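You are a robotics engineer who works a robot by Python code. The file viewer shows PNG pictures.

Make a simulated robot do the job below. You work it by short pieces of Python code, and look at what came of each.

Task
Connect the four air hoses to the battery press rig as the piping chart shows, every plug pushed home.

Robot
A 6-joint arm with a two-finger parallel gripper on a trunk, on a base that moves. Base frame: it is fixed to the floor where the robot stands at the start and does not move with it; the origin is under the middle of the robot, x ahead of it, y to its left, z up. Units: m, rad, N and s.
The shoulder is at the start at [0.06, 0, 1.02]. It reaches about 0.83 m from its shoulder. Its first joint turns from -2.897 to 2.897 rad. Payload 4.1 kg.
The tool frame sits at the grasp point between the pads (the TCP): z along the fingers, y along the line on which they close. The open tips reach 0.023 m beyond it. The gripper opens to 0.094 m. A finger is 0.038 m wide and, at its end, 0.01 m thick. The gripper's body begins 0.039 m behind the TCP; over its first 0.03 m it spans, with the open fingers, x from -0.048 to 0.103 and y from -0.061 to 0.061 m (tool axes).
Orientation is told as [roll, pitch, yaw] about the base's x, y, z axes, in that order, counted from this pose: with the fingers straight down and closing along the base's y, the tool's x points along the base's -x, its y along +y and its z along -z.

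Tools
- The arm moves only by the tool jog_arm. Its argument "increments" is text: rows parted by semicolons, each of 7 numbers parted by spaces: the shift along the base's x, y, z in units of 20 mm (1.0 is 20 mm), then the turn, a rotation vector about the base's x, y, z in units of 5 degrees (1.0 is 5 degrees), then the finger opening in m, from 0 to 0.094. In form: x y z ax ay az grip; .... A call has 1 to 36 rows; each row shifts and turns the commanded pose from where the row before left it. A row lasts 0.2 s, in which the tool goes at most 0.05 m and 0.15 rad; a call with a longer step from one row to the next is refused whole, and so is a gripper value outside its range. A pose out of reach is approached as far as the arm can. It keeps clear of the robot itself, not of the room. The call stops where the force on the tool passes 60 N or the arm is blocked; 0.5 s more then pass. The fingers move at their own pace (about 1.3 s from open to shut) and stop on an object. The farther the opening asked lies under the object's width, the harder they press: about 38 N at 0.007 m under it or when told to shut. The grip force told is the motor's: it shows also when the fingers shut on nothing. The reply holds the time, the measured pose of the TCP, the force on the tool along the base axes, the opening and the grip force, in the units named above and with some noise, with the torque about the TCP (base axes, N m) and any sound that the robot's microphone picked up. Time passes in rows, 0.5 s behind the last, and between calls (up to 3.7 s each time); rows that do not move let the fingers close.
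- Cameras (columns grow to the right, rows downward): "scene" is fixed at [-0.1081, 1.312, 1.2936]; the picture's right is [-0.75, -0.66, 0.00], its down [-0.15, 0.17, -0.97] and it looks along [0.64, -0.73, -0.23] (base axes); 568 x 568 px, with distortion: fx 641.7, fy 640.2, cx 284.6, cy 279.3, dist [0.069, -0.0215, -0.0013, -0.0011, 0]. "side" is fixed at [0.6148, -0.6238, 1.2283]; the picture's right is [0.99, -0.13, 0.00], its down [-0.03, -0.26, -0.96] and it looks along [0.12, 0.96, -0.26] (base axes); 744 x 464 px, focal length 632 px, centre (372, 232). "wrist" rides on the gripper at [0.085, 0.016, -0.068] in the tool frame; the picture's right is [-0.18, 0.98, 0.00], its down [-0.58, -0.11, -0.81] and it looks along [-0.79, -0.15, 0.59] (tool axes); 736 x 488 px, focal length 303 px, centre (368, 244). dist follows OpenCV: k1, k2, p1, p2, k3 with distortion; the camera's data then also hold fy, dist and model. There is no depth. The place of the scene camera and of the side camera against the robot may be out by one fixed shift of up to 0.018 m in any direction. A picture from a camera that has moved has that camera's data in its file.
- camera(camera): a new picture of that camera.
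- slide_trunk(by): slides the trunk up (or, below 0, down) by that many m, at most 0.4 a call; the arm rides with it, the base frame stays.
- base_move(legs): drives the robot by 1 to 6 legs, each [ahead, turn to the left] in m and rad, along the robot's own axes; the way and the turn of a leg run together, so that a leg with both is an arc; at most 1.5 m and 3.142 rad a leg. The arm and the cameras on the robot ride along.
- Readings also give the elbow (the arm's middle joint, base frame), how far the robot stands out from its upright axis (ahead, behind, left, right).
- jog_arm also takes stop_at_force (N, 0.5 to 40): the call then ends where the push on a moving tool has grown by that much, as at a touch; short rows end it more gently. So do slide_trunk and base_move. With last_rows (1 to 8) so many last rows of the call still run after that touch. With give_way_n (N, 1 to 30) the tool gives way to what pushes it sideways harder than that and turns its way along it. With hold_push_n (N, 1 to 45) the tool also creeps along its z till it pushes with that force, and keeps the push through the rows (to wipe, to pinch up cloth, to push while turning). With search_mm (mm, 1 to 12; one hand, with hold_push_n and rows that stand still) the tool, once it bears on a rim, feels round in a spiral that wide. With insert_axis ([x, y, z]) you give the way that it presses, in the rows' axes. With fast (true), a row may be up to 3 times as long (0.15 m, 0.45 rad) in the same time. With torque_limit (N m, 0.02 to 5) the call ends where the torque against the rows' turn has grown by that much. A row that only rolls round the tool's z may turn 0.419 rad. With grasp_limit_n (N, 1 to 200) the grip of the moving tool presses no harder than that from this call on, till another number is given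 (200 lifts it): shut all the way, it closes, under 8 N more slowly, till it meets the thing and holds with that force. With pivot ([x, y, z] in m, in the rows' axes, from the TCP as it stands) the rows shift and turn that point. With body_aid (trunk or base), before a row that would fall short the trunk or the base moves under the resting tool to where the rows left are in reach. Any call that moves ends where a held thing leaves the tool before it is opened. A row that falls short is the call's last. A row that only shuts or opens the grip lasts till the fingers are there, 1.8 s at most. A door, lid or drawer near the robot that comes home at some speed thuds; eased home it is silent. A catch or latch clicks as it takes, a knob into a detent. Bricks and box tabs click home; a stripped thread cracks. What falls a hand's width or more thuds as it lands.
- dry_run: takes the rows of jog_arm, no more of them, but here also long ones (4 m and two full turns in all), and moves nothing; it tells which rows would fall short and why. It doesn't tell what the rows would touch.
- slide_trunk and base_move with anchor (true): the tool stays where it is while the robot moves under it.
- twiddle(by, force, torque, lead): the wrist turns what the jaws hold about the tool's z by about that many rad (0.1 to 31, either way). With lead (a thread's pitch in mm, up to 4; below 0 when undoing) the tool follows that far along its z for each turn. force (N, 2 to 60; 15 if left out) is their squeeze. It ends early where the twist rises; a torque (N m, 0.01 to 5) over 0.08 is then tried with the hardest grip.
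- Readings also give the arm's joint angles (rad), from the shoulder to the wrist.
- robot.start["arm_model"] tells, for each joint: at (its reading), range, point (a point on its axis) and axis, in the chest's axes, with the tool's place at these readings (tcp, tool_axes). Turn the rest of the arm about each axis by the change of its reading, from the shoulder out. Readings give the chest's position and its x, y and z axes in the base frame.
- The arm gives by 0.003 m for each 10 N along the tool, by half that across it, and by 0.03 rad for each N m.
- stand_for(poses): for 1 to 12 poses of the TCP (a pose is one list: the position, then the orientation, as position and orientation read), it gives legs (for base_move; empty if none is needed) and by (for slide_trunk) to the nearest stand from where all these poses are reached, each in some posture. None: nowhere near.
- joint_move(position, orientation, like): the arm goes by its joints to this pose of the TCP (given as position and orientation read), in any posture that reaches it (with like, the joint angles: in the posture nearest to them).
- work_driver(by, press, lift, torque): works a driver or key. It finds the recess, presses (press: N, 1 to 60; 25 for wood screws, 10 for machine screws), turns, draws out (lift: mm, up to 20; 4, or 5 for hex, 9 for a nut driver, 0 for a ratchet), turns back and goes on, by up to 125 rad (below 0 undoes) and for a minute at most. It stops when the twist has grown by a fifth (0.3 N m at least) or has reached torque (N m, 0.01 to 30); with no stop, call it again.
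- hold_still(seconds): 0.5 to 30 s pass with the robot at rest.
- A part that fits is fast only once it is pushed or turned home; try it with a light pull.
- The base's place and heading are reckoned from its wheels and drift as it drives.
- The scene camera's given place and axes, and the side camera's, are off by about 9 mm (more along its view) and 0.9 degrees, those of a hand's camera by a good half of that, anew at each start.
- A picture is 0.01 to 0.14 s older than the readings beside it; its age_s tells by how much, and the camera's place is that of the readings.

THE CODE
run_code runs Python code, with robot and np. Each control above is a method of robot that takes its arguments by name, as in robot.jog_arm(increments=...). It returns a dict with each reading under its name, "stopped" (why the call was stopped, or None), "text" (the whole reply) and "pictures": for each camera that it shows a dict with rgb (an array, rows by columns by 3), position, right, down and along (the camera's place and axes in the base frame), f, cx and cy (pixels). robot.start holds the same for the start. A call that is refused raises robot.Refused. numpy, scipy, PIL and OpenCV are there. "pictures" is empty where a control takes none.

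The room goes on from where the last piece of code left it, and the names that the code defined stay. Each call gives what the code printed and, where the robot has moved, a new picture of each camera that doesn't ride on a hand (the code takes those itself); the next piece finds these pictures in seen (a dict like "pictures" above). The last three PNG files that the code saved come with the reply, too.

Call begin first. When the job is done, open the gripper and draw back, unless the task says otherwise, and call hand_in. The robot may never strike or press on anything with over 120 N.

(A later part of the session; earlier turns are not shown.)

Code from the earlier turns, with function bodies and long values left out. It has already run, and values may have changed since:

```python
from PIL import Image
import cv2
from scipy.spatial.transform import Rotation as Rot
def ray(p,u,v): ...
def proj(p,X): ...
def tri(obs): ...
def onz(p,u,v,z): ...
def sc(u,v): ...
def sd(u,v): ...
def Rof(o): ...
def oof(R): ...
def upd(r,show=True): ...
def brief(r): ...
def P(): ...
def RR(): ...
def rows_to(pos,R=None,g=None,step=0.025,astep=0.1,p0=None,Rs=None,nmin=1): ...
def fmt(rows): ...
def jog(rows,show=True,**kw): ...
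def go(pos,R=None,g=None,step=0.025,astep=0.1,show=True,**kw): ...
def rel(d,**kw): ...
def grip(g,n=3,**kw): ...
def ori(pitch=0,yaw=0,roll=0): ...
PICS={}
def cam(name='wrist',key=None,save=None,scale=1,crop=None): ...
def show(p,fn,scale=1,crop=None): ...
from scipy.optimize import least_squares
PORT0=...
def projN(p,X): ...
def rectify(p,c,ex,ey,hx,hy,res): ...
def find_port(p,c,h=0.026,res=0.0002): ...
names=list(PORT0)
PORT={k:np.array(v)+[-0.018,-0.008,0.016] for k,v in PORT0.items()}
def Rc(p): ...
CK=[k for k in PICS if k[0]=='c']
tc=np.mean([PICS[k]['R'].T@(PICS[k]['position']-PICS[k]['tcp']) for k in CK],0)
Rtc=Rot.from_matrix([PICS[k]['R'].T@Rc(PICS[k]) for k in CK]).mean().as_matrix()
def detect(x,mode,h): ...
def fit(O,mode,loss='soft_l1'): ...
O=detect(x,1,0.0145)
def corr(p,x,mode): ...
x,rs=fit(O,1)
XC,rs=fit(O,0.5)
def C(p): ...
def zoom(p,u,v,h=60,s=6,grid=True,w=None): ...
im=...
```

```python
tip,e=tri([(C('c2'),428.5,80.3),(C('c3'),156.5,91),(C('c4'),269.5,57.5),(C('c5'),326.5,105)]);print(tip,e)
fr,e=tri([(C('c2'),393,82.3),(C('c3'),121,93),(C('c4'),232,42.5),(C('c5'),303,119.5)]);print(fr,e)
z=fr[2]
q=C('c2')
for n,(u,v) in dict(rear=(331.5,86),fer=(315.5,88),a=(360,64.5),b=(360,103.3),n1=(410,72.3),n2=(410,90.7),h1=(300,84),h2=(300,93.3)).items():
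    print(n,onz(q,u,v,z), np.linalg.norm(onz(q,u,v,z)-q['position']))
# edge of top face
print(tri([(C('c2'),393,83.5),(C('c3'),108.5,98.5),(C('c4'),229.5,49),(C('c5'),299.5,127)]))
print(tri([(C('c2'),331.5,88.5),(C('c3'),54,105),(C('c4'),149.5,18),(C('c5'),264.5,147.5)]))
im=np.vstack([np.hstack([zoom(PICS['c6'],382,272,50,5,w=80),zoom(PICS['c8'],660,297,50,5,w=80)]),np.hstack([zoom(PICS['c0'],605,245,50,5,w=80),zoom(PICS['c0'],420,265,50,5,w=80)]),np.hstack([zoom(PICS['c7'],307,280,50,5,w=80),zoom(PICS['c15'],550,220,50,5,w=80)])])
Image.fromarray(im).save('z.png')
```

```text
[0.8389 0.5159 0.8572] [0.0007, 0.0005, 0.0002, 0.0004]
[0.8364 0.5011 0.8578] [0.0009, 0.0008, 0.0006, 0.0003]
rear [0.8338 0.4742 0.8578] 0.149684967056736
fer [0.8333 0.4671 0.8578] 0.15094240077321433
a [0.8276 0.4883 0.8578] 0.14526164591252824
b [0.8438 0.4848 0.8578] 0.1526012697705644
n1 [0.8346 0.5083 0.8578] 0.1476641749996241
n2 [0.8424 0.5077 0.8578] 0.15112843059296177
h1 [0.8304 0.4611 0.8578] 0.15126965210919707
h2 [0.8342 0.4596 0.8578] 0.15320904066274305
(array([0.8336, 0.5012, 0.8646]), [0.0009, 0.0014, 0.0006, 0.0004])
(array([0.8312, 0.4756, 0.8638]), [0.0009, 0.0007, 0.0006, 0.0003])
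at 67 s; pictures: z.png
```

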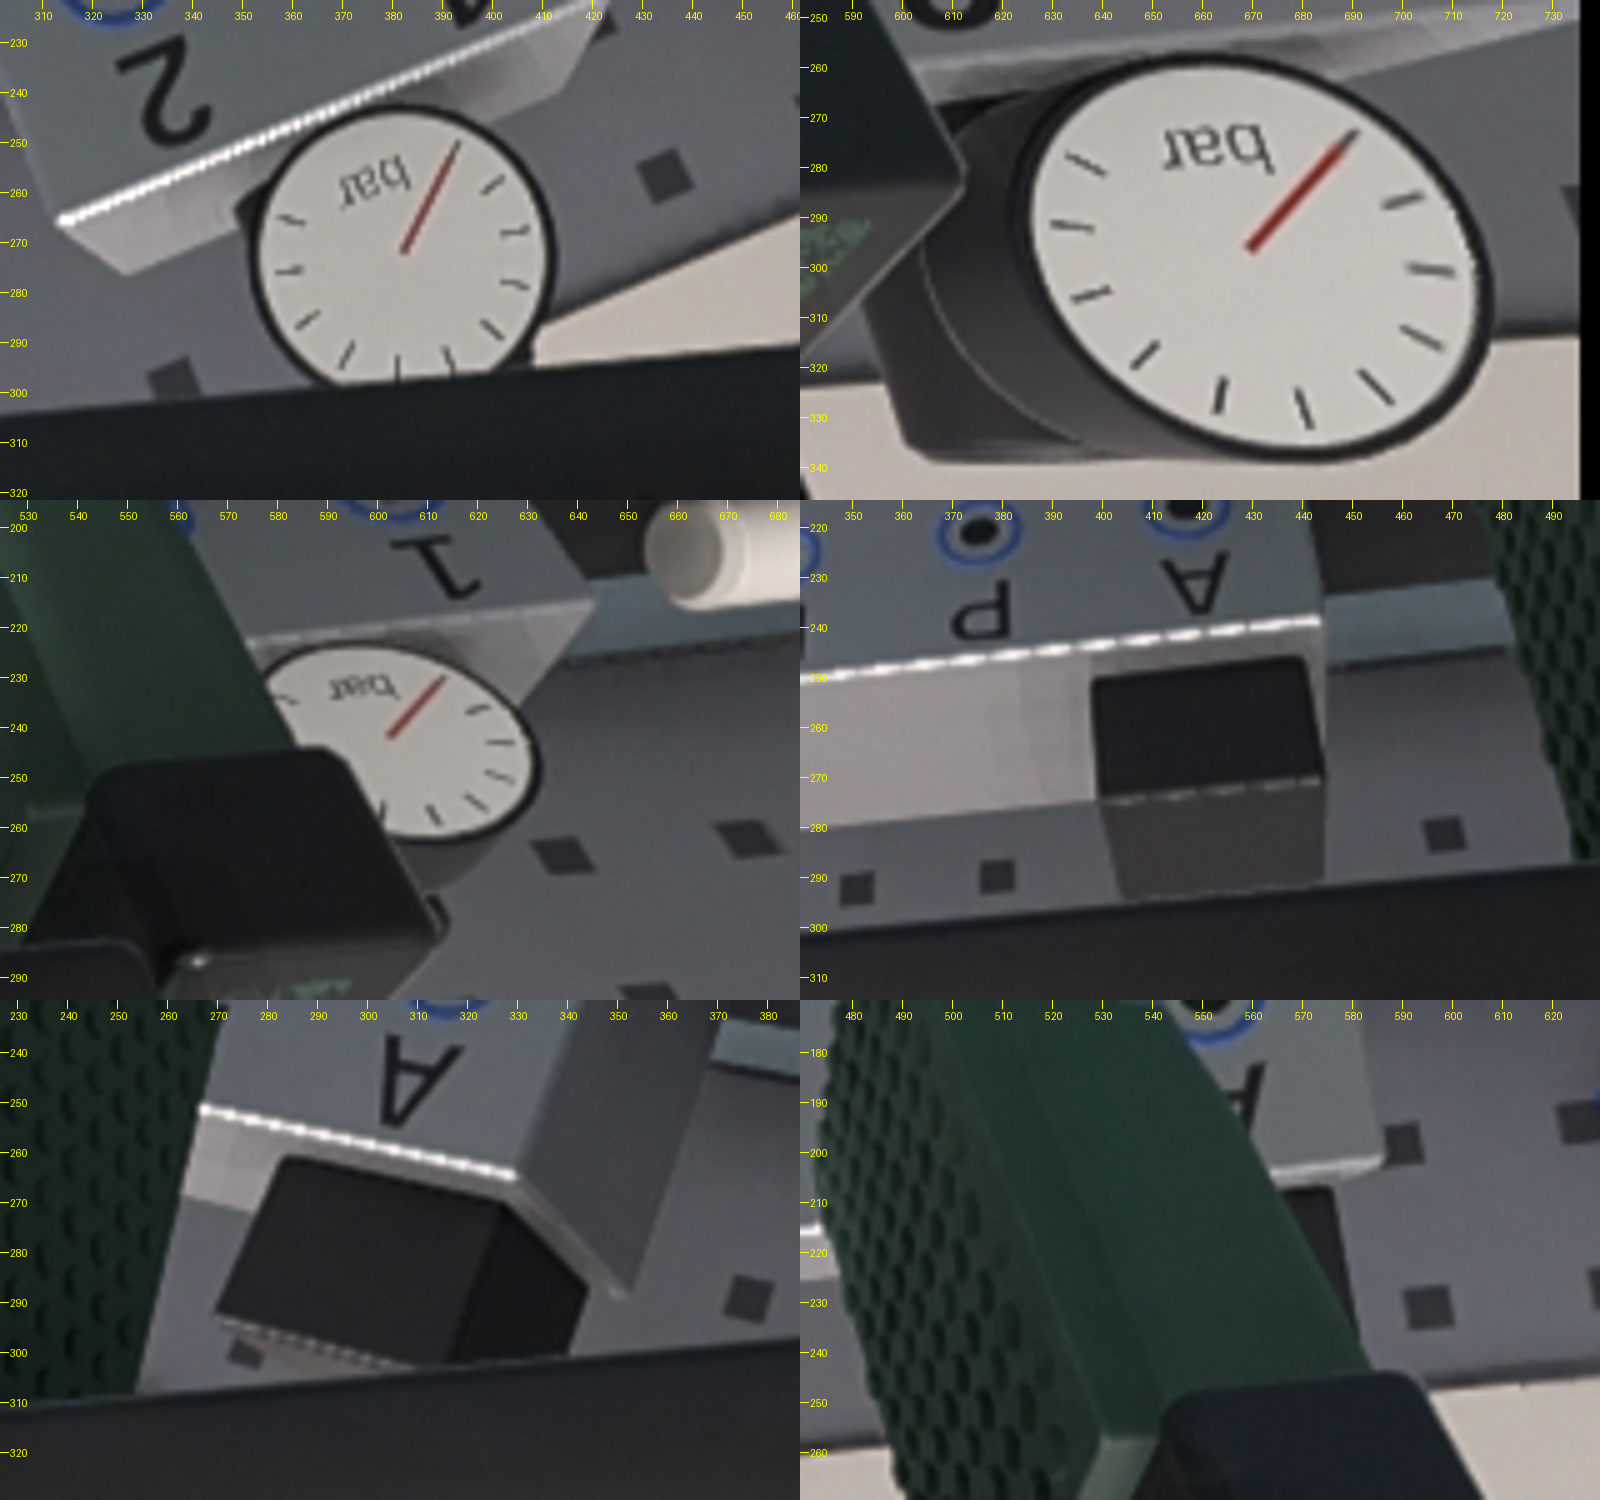

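```python
print('gauge',tri([(C('c6'),382,272),(C('c8'),669.5,296.5),(C('c0'),602,242)]))
print('box top',tri([(C('c0'),399,274.5),(C('c7'),270,293)]))
print('box bot',tri([(C('c0'),440,246),(C('c7'),327,270),(C('c15'),576,207)]))
print('valve corner',tri([(C('c0'),443.5,238.5),(C('c7'),329.5,264.5),(C('c15'),586,201.5)]))
def onx(p,u,v,x):
    o,d=ray(p,u,v); return o+d*(x-o[0])/d[0]
print(onx(C('c6'),352,272,0.935),onx(C('c6'),413,272,0.935),onx(C('c6'),382,242,0.935))
CMD={'p':None}
go([0.72,0.0,0.98],ori(0,0),g=0.016)
grip(0.016,6)
p=cam('side',key='s_g')
u,v=proj(p,P()+[0.018,0.01,-0.02]);print(u,v)
Image.fromarray(zoom(p,u,v-50,110,5)).save('z.png')
cam(key='w_g',save='w.png',scale=1.5)
```

```text
gauge (array([0.935 , 0.4689, 0.9475]), [0.0001, 0.0006, 0.0006])
box top (array([0.9438, 0.3062, 0.9543]), [0.0004, 0.0004])
box bot (array([0.9415, 0.3451, 0.9293]), [0.0004, 0.0005, 0.0003])
valve corner (array([0.9343, 0.3488, 0.9271]), [0.0005, 0.0005, 0.0004])
[0.935  0.4511 0.9399] [0.935  0.4873 0.9553] [0.935  0.4769 0.9293]
p [0.7203, 0.0018, 0.9821] o [0.2 0.3 0.2] F [-0.5, 0.1, -0.5] T [-0.01, 0.02, 0.0] gap 0.0164 0.1 stop None ["joints allow a turn about the tool's z of: [3.665, -2.269]"]
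p [0.7192, 0.0019, 0.9812] o [0.2 0.2 0.2] F [-0.7, 0.1, -0.4] T [-0.01, -0.02, 0.01] gap 0.0164 0.0 stop None ['mean force: [-0.12, -0.01, -0.02]', "joints allow a turn about the tool's z of: [3.665, -2.269]"]
409.4936324951282 311.8744723419693
at 70 s; pictures: scene, side, z.png, w.png
```

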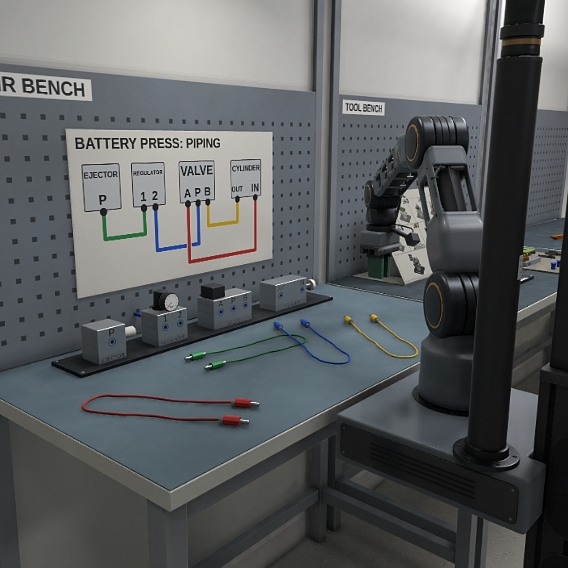

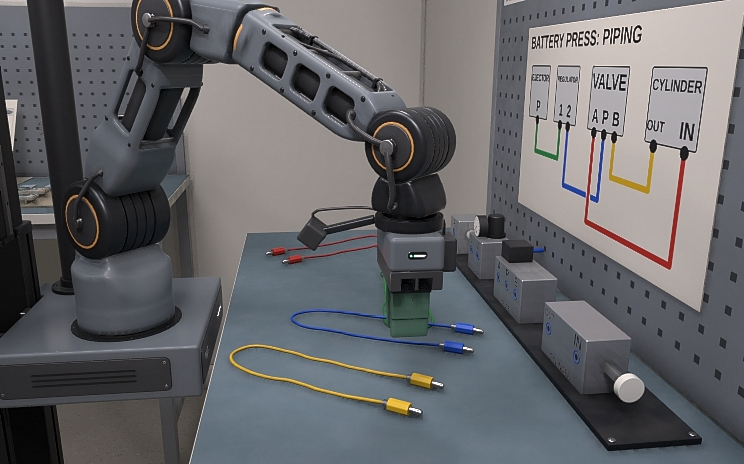

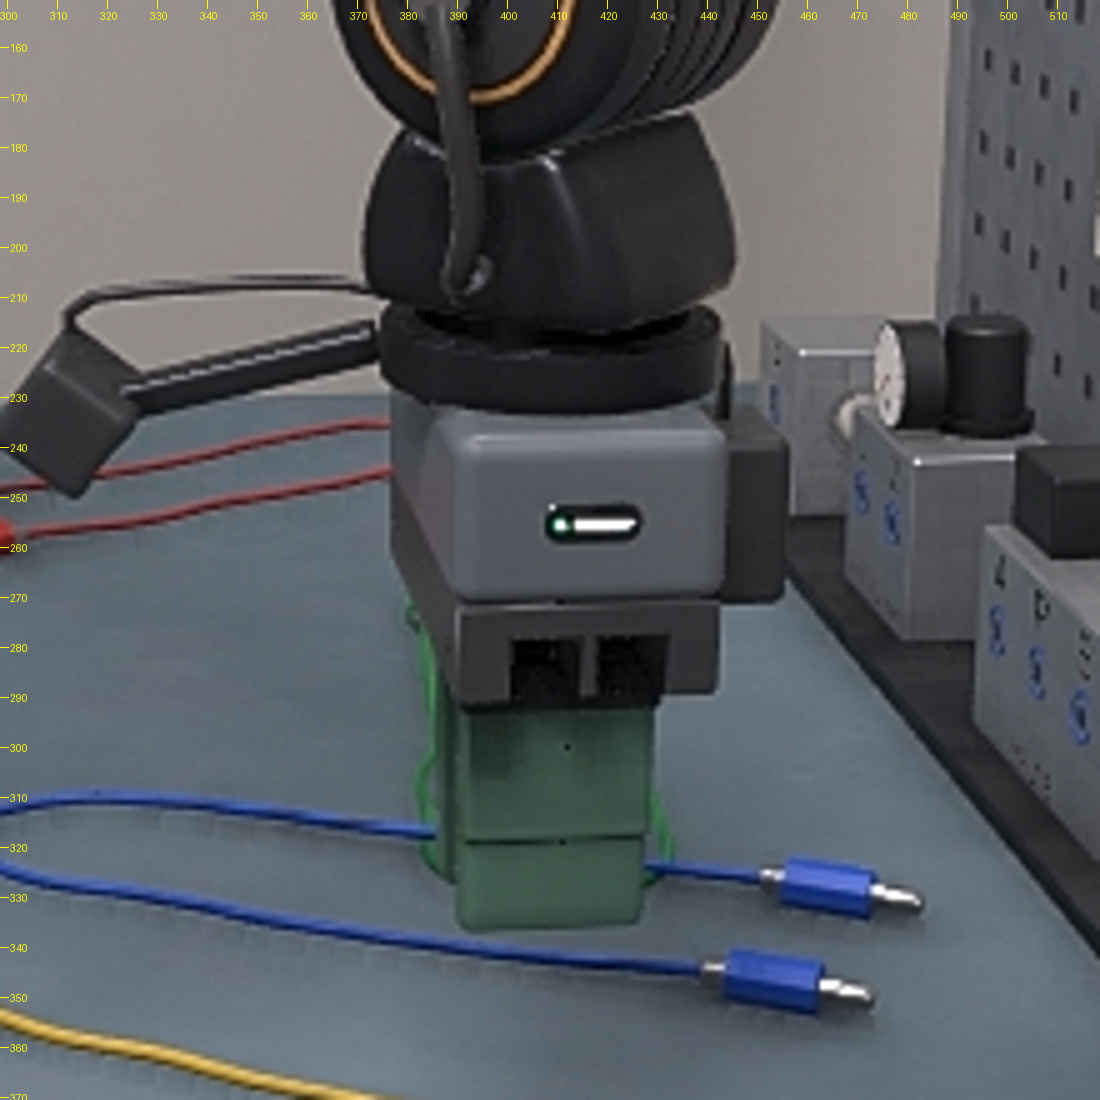

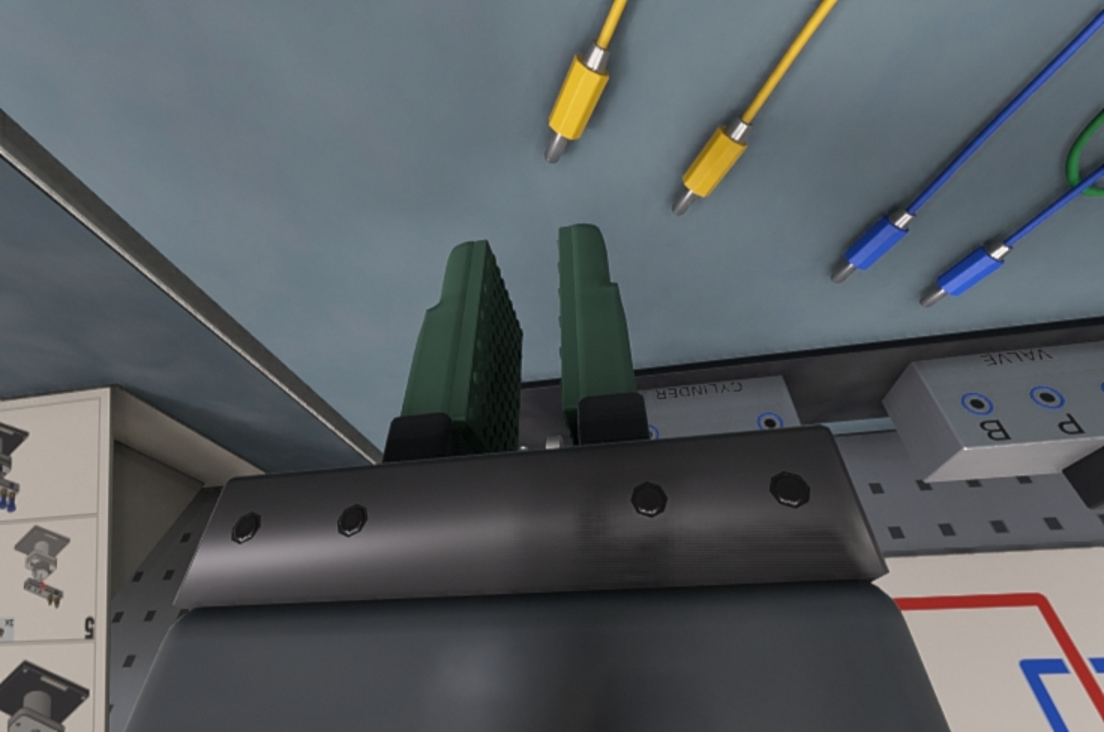

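```python
def est(p):
    q=C(p); R=Rc(q)@Rot.from_rotvec(XC[3:6]).as_matrix().T
    t=q['position']-R@XC[:3]; Rt=R@Rtc.T
    return t-Rt@tc,Rt
def cmask(rgb,col):
    h=cv2.cvtColor(rgb,cv2.COLOR_RGB2HSV).astype(int);H,S,V=h[...,0],h[...,1],h[...,2]
    if col=='g': return (H>52)&(H<78)&(S>115)&(V>45)
    if col=='b': return (H>105)&(H<125)&(S>140)&(V>45)
    if col=='y': return (H>15)&(H<32)&(S>130)&(V>60)
    if col=='r': return ((H<8)|(H>172))&(S>140)&(V>45)
BL=0.026;BR=0.008/np.cos(np.pi/8);NL=0.015
def frame(yaw,pit=0,roll=0): return Rot.from_euler('xyz',[roll,pit,yaw]).as_matrix()
def prism(x):
    a=np.arange(8)*np.pi/4+np.pi/8
    V=np.array([[s*BL/2,BR*np.cos(t),BR*np.sin(t)] for s in (-1,1) for t in a])
    return x[:3]+V@frame(*x[3:]).T
DIRS=np.stack([np.cos(np.arange(48)*np.pi/24),np.sin(np.arange(48)*np.pi/24)],1)
def blob(q,col,c):
    m=cmask(q['rgb'],col).astype(np.uint8)
    u,v=projN(q,c); px=q['f']/((np.array(c)-q['position'])@q['along'])
    k=int(px*0.0058)|1
    mo=cv2.morphologyEx(m,cv2.MORPH_OPEN,cv2.getStructuringElement(cv2.MORPH_ELLIPSE,(k,k)))
    n,L,st,ce=cv2.connectedComponentsWithStats(mo)
    ok=[i for i in range(1,n) if st[i,4]>0.3*(px*0.016)**2]
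    i=min(ok,key=lambda i:np.hypot(*(ce[i]-[u,v])))
    mm=(cv2.dilate((L==i).astype(np.uint8),np.ones((3,3),np.uint8))&m)>0
    ys,xs=np.nonzero(mm)
    return (np.stack([xs,ys],1)@DIRS.T).max(0)+0.3
def fitplug(keys,col,c,yaw,free=(0,1,3),z=0.8578,draw='z.png'):
    qs=[C(k) for k in keys]; x0=np.array([c[0],c[1],z,np.radians(yaw),0,0.])
    hs=[blob(q,col,x0[:3]) for q in qs]; free=list(free)
    def full(y): x=x0.copy();x[free]=y;return x
    def res(y): return np.concatenate([(projN(q,prism(full(y)))@DIRS.T).max(0)-h for q,h in zip(qs,hs)])
    s=least_squares(res,x0[free],loss='soft_l1',f_scale=0.7,x_scale=np.array([.001,.001,.001,.05,.05,.1])[free])
    x=full(s.x); print('plug',x[:3],np.degrees(x[3:]),'rms',np.sqrt((res(s.x)**2).mean()).round(2))
    if draw: Image.fromarray(np.hstack([overlay(q,x) for q in qs])).save(draw)
    return x
def overlay(q,x,h=60,s=5,extra=()):
    u,v=projN(q,x[:3]).astype(int); im=zoom(q,u,v,h,s).copy()
    def T(X): return tuple(np.round((projN(q,X)-[u-h,v-h]+0.5)*s).astype(int).tolist())
    V=prism(x)
    for i in range(8):
        for a,b in ((i,(i+1)%8),(8+i,8+(i+1)%8)): cv2.line(im,T(V[a]),T(V[b]),(255,0,255),1)
    F=frame(*x[3:])
    for l,rr in ((BL/2+NL-0.0015,0.004),(BL/2+NL,0.003),(-BL/2-0.007,0.0048)):
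        pts=[T(x[:3]+F@[l,rr*np.cos(t),rr*np.sin(t)]) for t in np.linspace(0,6.3,20)]
        cv2.polylines(im,[np.array(pts)],False,(255,255,0),1)
    for X in extra: cv2.drawMarker(im,T(X),(0,255,255),cv2.MARKER_CROSS,12)
    return im
fitplug(['c0','c2','c3','c5'],'g',[0.835,0.488],84,free=(0,1,2,3,4,5),draw='z0.png')
TH=15
go([0.80,0.40,0.98],ori(0,40),g=0.04)
go([0.833,0.475,0.92],ori(-TH,84))
cam(key='g1a',save='w.png',scale=1.5)
xg=fitplug(['g1a'],'g',[0.835,0.488],84)
```

```text
plug [0.8335 0.4866 0.8585] [106.438  -30.8637  14.5272] rms 4.47
p [0.8037, 0.4002, 0.9794] o [ 0.   0.2 39.9] F [-0.1, -0.3, 0.2] T [0.03, -0.01, 0.0] gap 0.0404 0.0 stop None ["joints allow a turn about the tool's z of: [3.491, -2.443]"]
p [0.8333, 0.477, 0.9179] o [ -0.1 -15.3  83.9] F [0.7, 0.4, 0.3] T [0.01, 0.02, -0.02] gap 0.0404 0.0 stop None ["joints allow a turn about the tool's z of: [4.363, -1.571]"]
plug [0.8386 0.4979 0.8578] [75.5956  0.      0.    ] rms 7.97
at 76 s; pictures: scene, side, w.png, z.png
```

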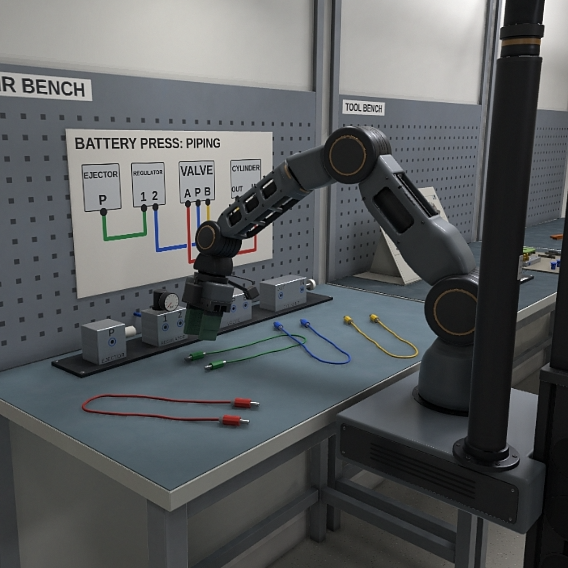

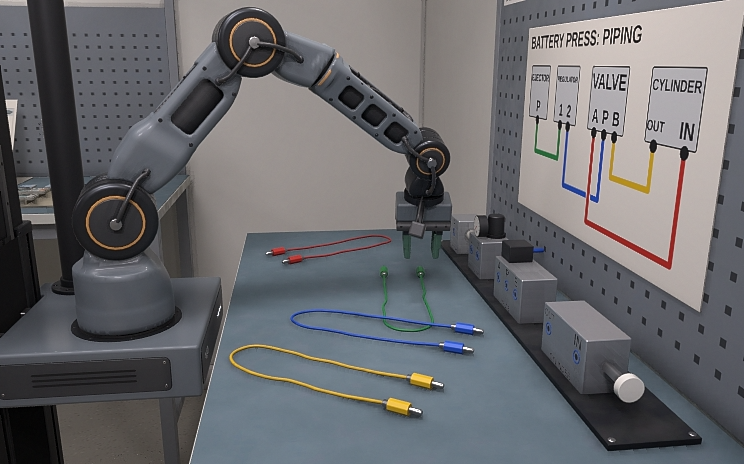

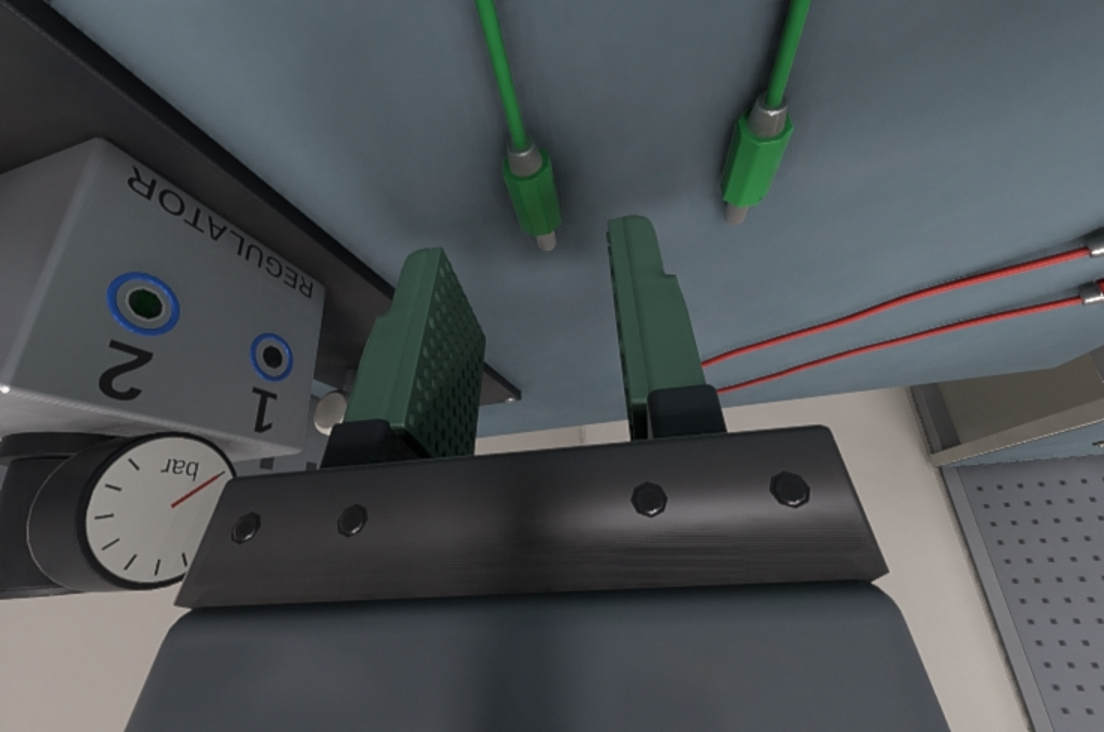

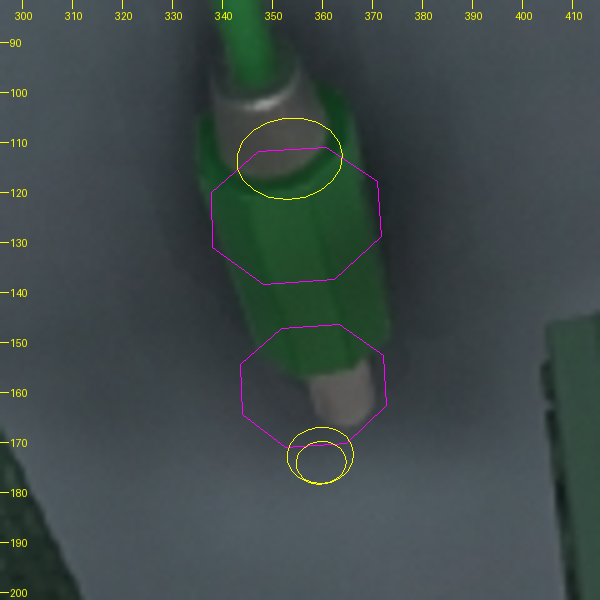

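```python
rows=[]
for k in ['g1a','c2','c3','c5','c0']:
    q=C(k);u,v=projN(q,[0.835,0.488,0.8578])
    m=dict(q);m['rgb']=np.repeat(cmask(q['rgb'],'g')[...,None],3,2).astype(np.uint8)*255
    rows.append(np.vstack([zoom(q,u,v,60,3),zoom(m,u,v,60,3)]))
Image.fromarray(np.hstack(rows)).save('z.png')
q=C('g1a');h=cv2.cvtColor(q['rgb'],cv2.COLOR_RGB2HSV)
print(h[130,330:380:3]);print(h[200,400:450:5])
```

```text
[[ 99  43  60]
 [105  46  55]
 [105  43  48]
 [ 78  66  50]
 [ 69 143  68]
 [ 69 152  69]
 [ 67 148  81]
 [ 67 145  79]
 [ 66 143  80]
 [ 67 149  77]
 [ 67 160  70]
 [ 67 137  69]
 [ 66 143  66]
 [ 67 116  64]
 [ 84  64  40]
 [100  50  46]
 [100  45  51]]
[[ 99  44  93]
 [103  43  95]
 [ 79  72  39]
 [ 76  74  76]
 [ 76  81  76]
 [ 79  81  66]
 [ 76  75  75]
 [ 76  74  76]
 [ 76  74  76]
 [ 76  73  77]]
at 76 s; pictures: z.png
```

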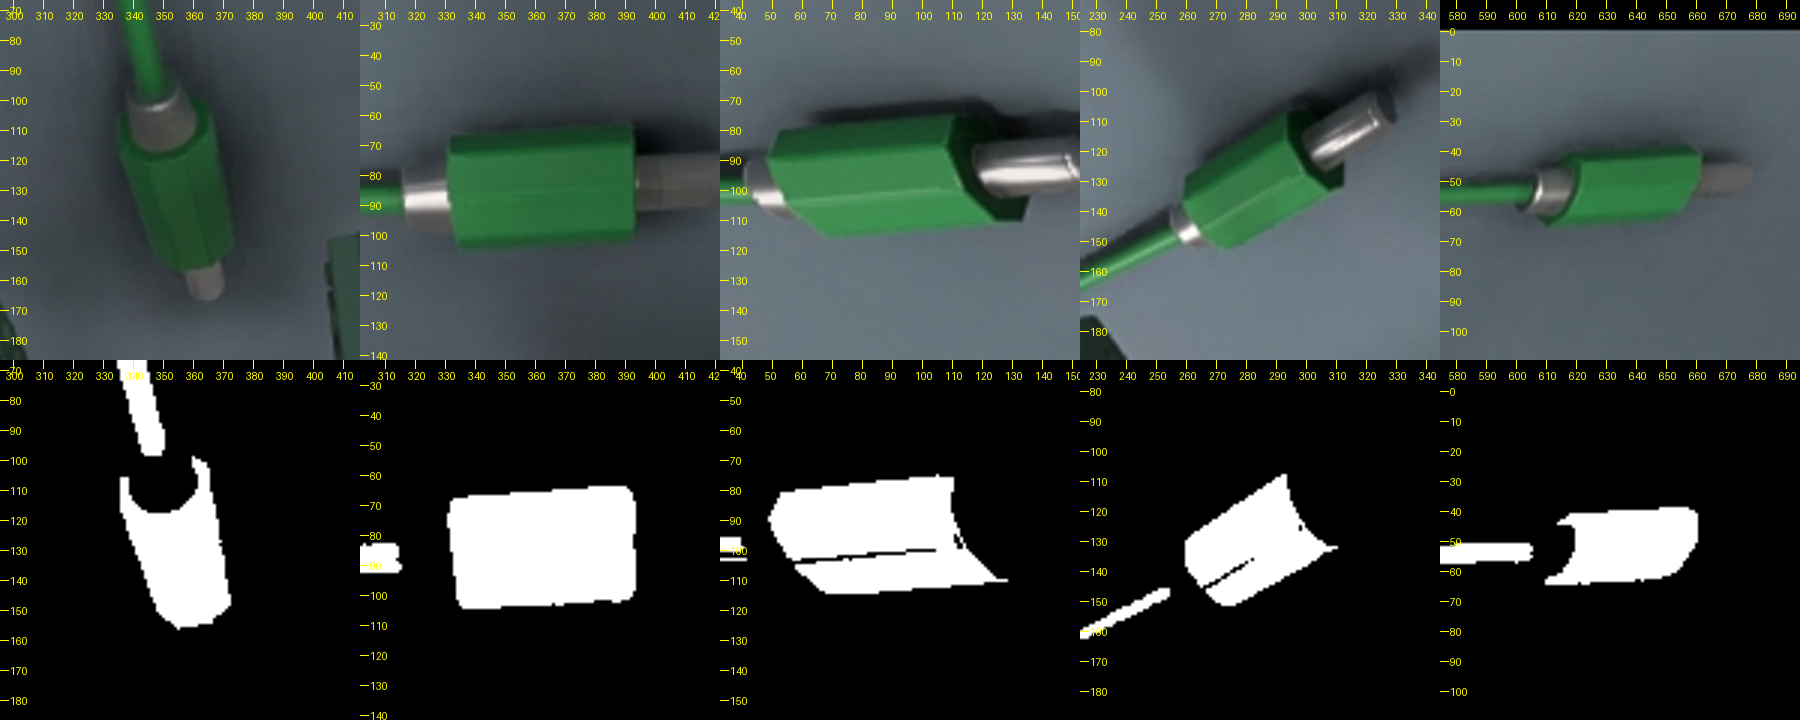

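```python
from scipy.optimize import minimize
def soft(rgb,col):
    f=rgb.astype(np.float32);R,G,B=f[...,0],f[...,1],f[...,2];mx=f.max(-1)+8
    if col=='g': s=(G-np.maximum(R,B))/mx; lo,hi=0.12,0.30
    if col=='b': s=(B-np.maximum(R,G))/mx; lo,hi=0.17,0.42
    if col=='y': s=(np.minimum(R,G)-B)/mx; lo,hi=0.10,0.45
    if col=='r': s=(R-np.maximum(B,G))/mx; lo,hi=0.15,0.55
    return np.clip((s-lo)/(hi-lo),0,1)
CIRC=np.stack([np.zeros(16),np.cos(np.arange(16)*np.pi/8),np.sin(np.arange(16)*np.pi/8)],1)
def cyl(x,l0,r0,l1,r1):
    return x[:3]+np.vstack([CIRC*r0+[l0,0,0],CIRC*r1+[l1,0,0]])@frame(*x[3:]).T
def render(q,x,u0,v0,n,s=4):
    im=np.zeros((n*s,n*s),np.uint8)
    def fill(V,val):
        uv=((projN(q,V)-[u0,v0]+0.5)*s-0.5)*16
        cv2.fillConvexPoly(im,cv2.convexHull(uv.astype(np.int32)),val,cv2.LINE_8,4)
    a=(q['position']-x[:3])@frame(*x[3:])[:,0]
    fer=cyl(x,-BL/2,0.0058,-BL/2-0.007,0.0048);hose=cyl(x,-BL/2-0.007,0.002,-BL/2-0.03,0.002);nose=cyl(x,BL/2,0.004,BL/2+NL,0.004)
    if a<-BL/2: fill(prism(x),255);fill(fer,0);fill(hose,255)
    else:
        fill(hose,255);fill(fer,0);fill(prism(x),255)
        if a>BL/2: fill(nose,0)
    return cv2.resize(im.astype(np.float32)/255,(n,n),interpolation=cv2.INTER_AREA)
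def fitplug(keys,col,c,yaw,free=(0,1,3),z=0.8578,draw='z.png',pit=0,center=True):
    qs=[C(k) for k in keys]; x0=np.array([c[0],c[1],z,np.radians(yaw),np.radians(pit),0.]);free=list(free)
    if center:
        q=qs[0];h=blob(q,col,x0[:3]);uv=(h@DIRS)/24
        x0[:2]=onz(q,*uv,z)[:2]-0.002*frame(x0[3])[:2,0]
    rois=[]
    for q in qs:
        u,v=projN(q,x0[:3]);n=int(q['f']/((x0[:3]-q['position'])@q['along'])*0.06);u0=int(u-n/2);v0=int(v-n/2)
        S=np.pad(soft(q['rgb'],col),300);W=np.pad(np.ones(q['rgb'].shape[:2],np.float32),300)
        rois.append((u0,v0,n,S[v0+300:v0+300+n,u0+300:u0+300+n],W[v0+300:v0+300+n,u0+300:u0+300+n]))
    sc_=np.array([.001,.001,.001,.05,.05,.15])[free]
    def full(y): x=x0.copy();x[free]+=y*sc_;return x
    y=np.zeros(len(free))
    for sg in (5,2,0.8):
        def res(y): return np.concatenate([cv2.GaussianBlur((render(q,full(y),u0,v0,n)-S)*W,(0,0),sg).ravel() for q,(u0,v0,n,S,W) in zip(qs,rois)])
        for it in range(6):
            r0=res(y);J=np.stack([(res(y+e*.25)-res(y-e*.25))/.5 for e in np.eye(len(y))],1)
            y=y-np.clip(np.linalg.solve(J.T@J+1e-2*np.eye(len(y)),J.T@r0),-3,3)
    x=full(y); print('plug',x[:3],np.degrees(x[3:]),'err',[round(float(np.abs((render(q,x,u0,v0,n)-S)*W).sum()/S.sum()),2) for q,(u0,v0,n,S,W) in zip(qs,rois)])
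    if draw: Image.fromarray(np.hstack([overlay(q,x,s=5 if len(qs)<4 else 3) for q in qs])).save(draw)
    return x
fitplug(['c2','c0','c3','c5','g1a'],'g',[0.835,0.488],84,free=(0,1,2,3,4,5),draw='z0.png')
xg=fitplug(['g1a'],'g',[0.835,0.488],84)
xg=fitplug(['g1a','c2'],'g',[0.835,0.488],84)
```

```text
plug [0.8363 0.4877 0.8558] [82.0718 -0.5192 10.4142] err [0.17, 0.26, 0.25, 0.26, 0.33]
plug [0.836  0.4873 0.8578] [81.3505  0.      0.    ] err [0.3]
plug [0.8363 0.4876 0.8578] [80.8652  0.      0.    ] err [0.3, 0.19]
at 76 s; pictures: z0.png, z.png
```

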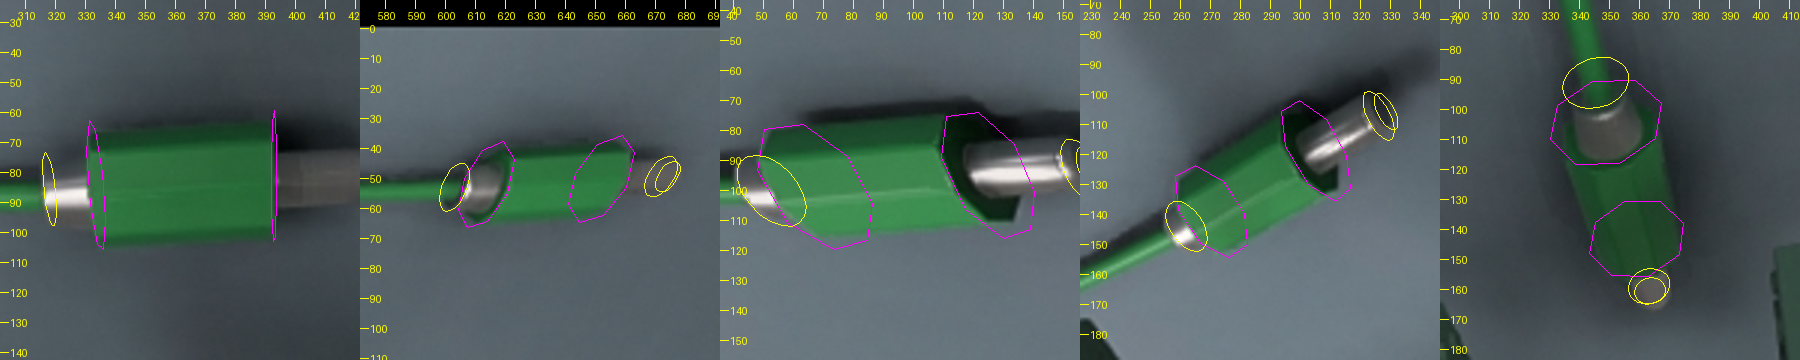

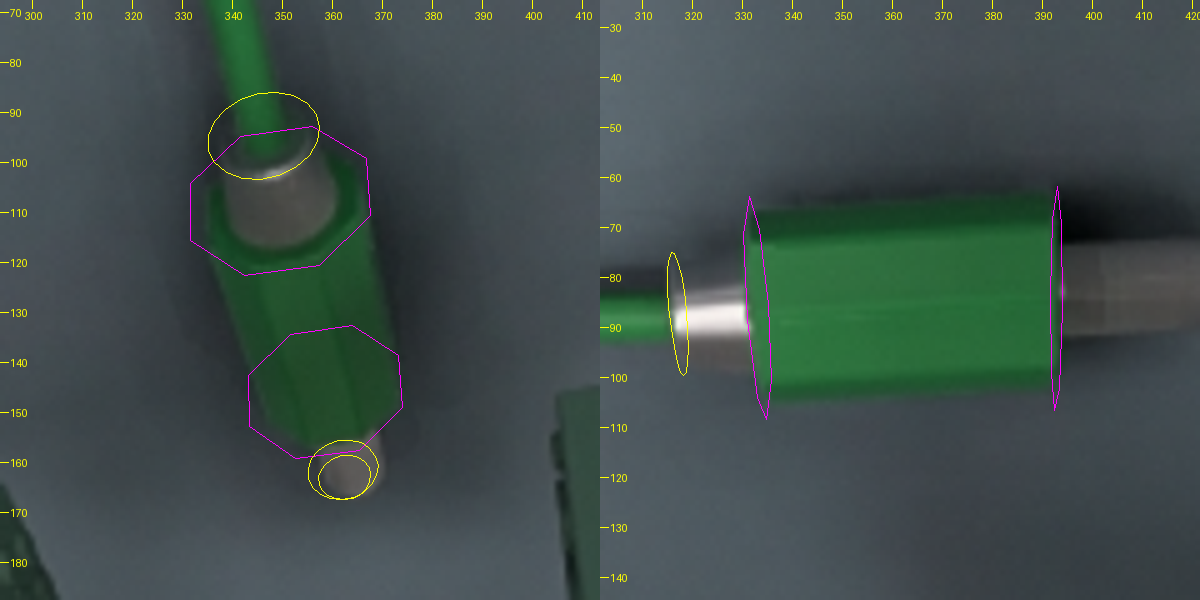

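```python
BR=0.007/np.cos(np.pi/8)
def render(q,x,u0,v0,n,s=4):
    im=np.zeros((n*s,n*s),np.uint8)
    def fill(V,val):
        uv=((projN(q,V)-[u0,v0]+0.5)*s-0.5)*16
        cv2.fillConvexPoly(im,cv2.convexHull(uv.astype(np.int32)),val,cv2.LINE_8,4)
    a=(q['position']-x[:3])@frame(*x[3:])[:,0]
    fer=cyl(x,-BL/2,0.0052,-BL/2-0.007,0.0042);hose=cyl(x,-BL/2-0.007,0.0018,-BL/2-0.03,0.0018);nose=cyl(x,BL/2,0.0038,BL/2+NL,0.0038)
    if a<-BL/2: fill(prism(x),255);fill(fer,0);fill(hose,255)
    else:
        fill(hose,255);fill(fer,0);fill(prism(x),255)
        if a>BL/2: fill(nose,0)
    return cv2.resize(im.astype(np.float32)/255,(n,n),interpolation=cv2.INTER_AREA)
fitplug(['c2','c0','c3','c5','g1a'],'g',[0.835,0.488],84,free=(0,1,2,3,4,5),draw=None)
xg=fitplug(['g1a','c2'],'g',[0.835,0.488],84)
def grasp_pose(x,th,margin=0.0025,clear=0.001):
    t=np.radians(th); fb=0.019*np.cos(t)+0.023*np.sin(t)+margin
    p=x[:3]+frame(x[3])[:,0]*(BL/2-fb)
    p[2]=x[2]-0.007+clear+0.019*np.sin(t)+0.023*np.cos(t)
    return p,ori(-th,np.degrees(x[3]))
def sync():
    p=cam();t,R=est(p);return t,R
def goe(pos,R=None,g=None,step=0.025,astep=0.1,show=True,**kw):
    t,Rs=sync()
    return jog(rows_to(pos,R,g,step,astep,p0=t,Rs=Rs),show=show,**kw)
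TH=13
gp,gR=grasp_pose(xg,TH);print(gp)
goe(gp+[0,0,0.02],gR,g=0.032,step=0.01)
p=cam(key='g1b');print(est(p)[0],np.degrees(oof(est(p)[1])))
xg2=fitplug(['g1b'],'g',xg[:2],np.degrees(xg[3]),center=False)
show(p,'w.png',1.5)
```

```text
plug [0.8359 0.4878 0.8565] [82.3397 -0.6426  0.9666] err [0.12, 0.14, 0.17, 0.14, 0.17]
plug [0.8359 0.4879 0.8578] [82.0267  0.      0.    ] err [0.11, 0.05]
[0.8341 0.4748 0.8785]
p [0.8335, 0.4725, 0.8977] o [ -0.1 -13.1  82.4] F [-1.0, -0.2, 0.1] T [-0.04, 0.0, -0.02] gap 0.0325 0.0 stop None ["joints allow a turn about the tool's z of: [4.363, -1.571]"]
[0.8334 0.4729 0.8982] [ -0.1053 -13.0998  82.4288]
plug [0.8361 0.4874 0.8578] [82.0011  0.      0.    ] err [0.18]
at 77 s; pictures: scene, side, z.png, w.png
```

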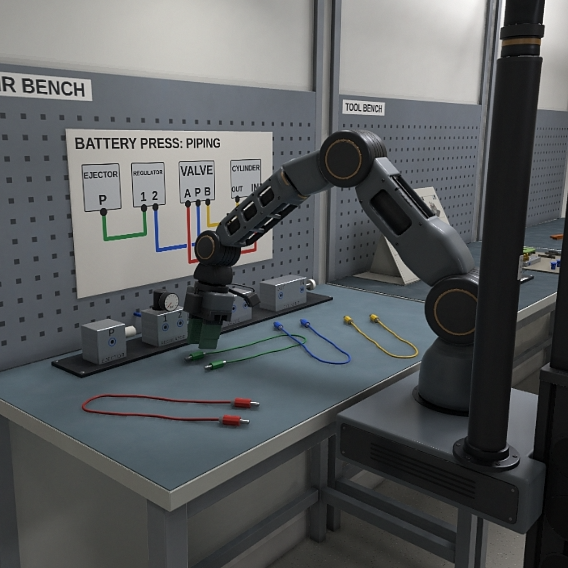

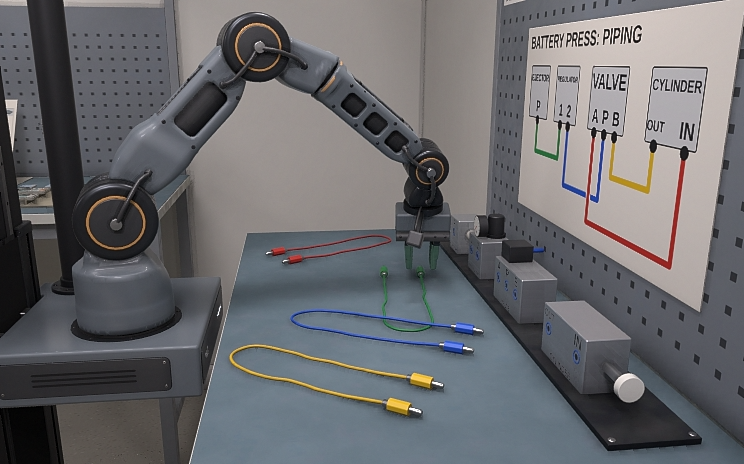

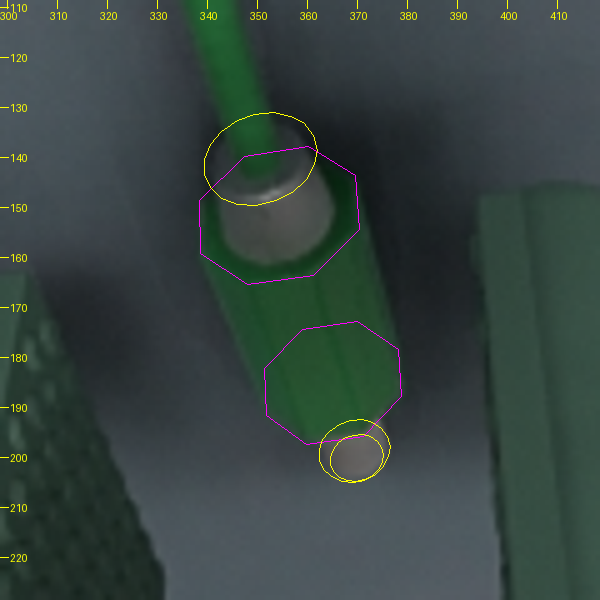

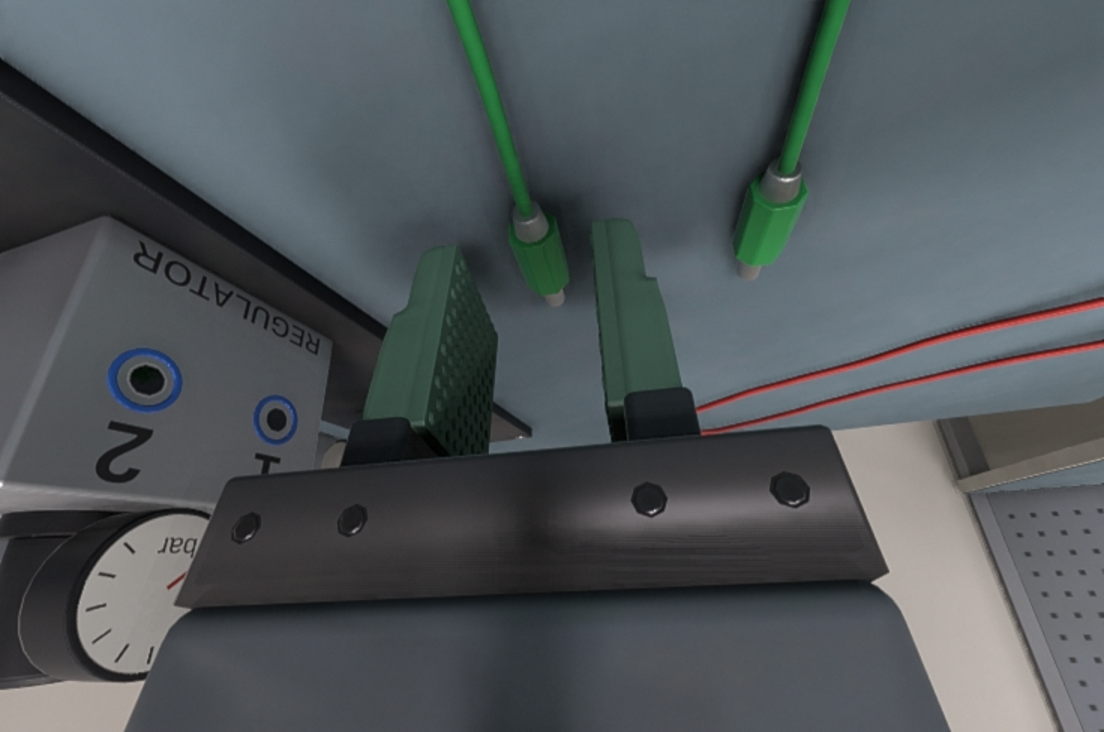

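```python
goe(gp+[0,0,0.005],gR,step=0.005)
t,R=sync();print(t)
r=jog([[0,0,-0.025,0,0,0,0.032]]*20,stop_at_force=3)
p=cam(key='g1c');print(est(p)[0],np.degrees(oof(est(p)[1])))
r=upd(robot.hold_still(seconds=0.5))
xg2=fitplug(['g1c'],'g',xg[:2],np.degrees(xg[3]),center=False)
```

```text
p [0.8353, 0.4728, 0.8832] o [  0.3 -12.8  81.9] F [-0.2, -0.3, -0.3] T [0.01, 0.01, 0.01] gap 0.0325 0.1 stop None ["joints allow a turn about the tool's z of: [4.363, -1.571]"]
[0.8359 0.4727 0.8826]
p [0.8352, 0.4744, 0.8775] o [  0.3 -12.8  81.8] F [-0.6, 0.2, 0.8] T [-0.04, -0.03, 0.01] gap 0.0325 0.2 stop stopped in row 19: the force on the tool changed by as much as was asked; the commanded pose now lies on the row's line, as far along as the tool got ["joints allow a turn about the tool's z of: [4.363, -1.571]", "stopped in row 19: the force on the tool changed by as much as was asked; the commanded pose now lies on the row's line, as far along as the tool got"]
[0.8353 0.4741 0.8772] [  0.281  -12.7432  81.7589]
p [0.8352, 0.4744, 0.8775] o [  0.3 -12.8  81.8] F [-0.1, -0.4, -0.4] T [-0.01, -0.01, -0.06] gap 0.0325 0.0 stop None ['mean force: [0.07, 0.06, 0.75]']
plug [0.8357 0.488  0.8578] [81.8789  0.      0.    ] err [0.25]
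at 83 s; pictures: scene, side, z.png
```

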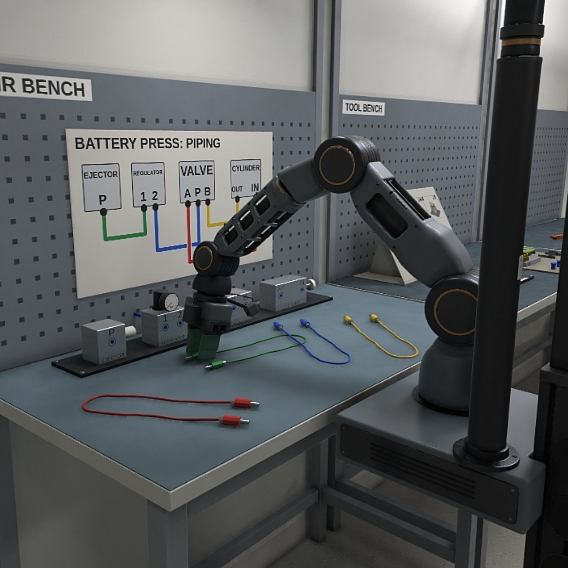

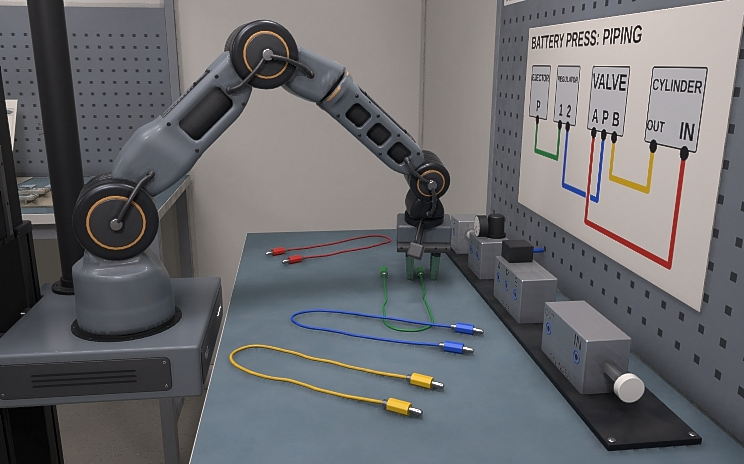

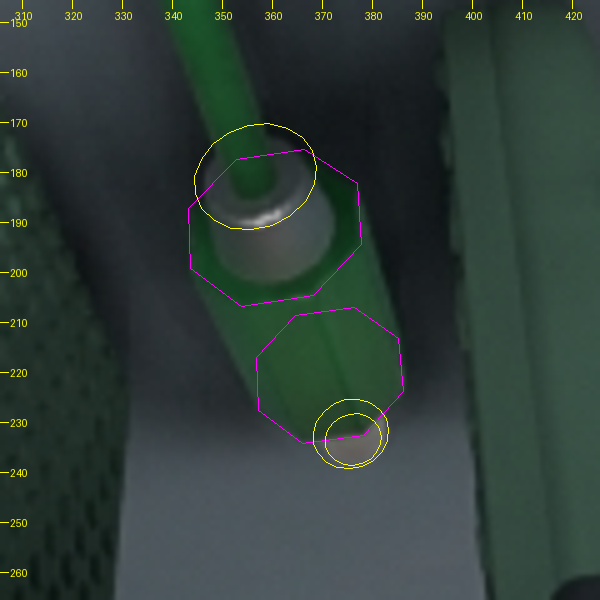

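```python
jog([[0,0,0.03,0,0,0,0.032]])
jog([[0]*6+[0.02]]*2)
jog([[0]*6+[0.0]]*4)
p=cam(key='g1d');tg,Rg=est(p);print(tg,np.degrees(oof(Rg)))
jog([[0,0,0.25,0,0,0,0]]*2+[[0,0,0.6,0,0,0,0]]*3)
p=cam(key='g1e');print(est(p)[0])
Image.fromarray(np.hstack([zoom(PICS[k],362,205,60,6) for k in ('g1d','g1e')])).save('z.png')
show(p,'w.png',1.5)
```

```text
p [0.8352, 0.4733, 0.8762] o [  0.2 -12.8  81.8] F [0.7, 1.4, 0.6] T [-0.02, 0.03, 0.0] gap 0.0325 0.1 stop None ["joints allow a turn about the tool's z of: [4.363, -1.571]"]
p [0.8349, 0.4726, 0.8783] o [  0.2 -12.8  81.8] F [-0.6, 0.1, 0.3] T [0.0, -0.02, 0.05] gap 0.0205 0.0 stop None ['mean force: [-0.2, 0.01, 0.01]', "joints allow a turn about the tool's z of: [4.363, -1.571]"]
p [0.8349, 0.4727, 0.8782] o [  0.3 -12.8  81.8] F [-0.2, -0.3, 0.0] T [0.01, 0.01, -0.03] gap 0.0129 38.0 stop None ['mean force: [-0.29, 0.02, 0.25]', "joints allow a turn about the tool's z of: [4.363, -1.571]"]
[0.8351 0.4734 0.878 ] [  0.2875 -12.7645  81.8521]
p [0.835, 0.4737, 0.9245] o [  0.3 -12.8  81.8] F [-0.3, -0.1, -1.1] T [0.0, 0.01, -0.01] gap 0.0129 38.1 stop None ["joints allow a turn about the tool's z of: [4.363, -1.571]"]
[0.8352 0.4737 0.9248]
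at 87 s; pictures: scene, side, z.png, w.png
```

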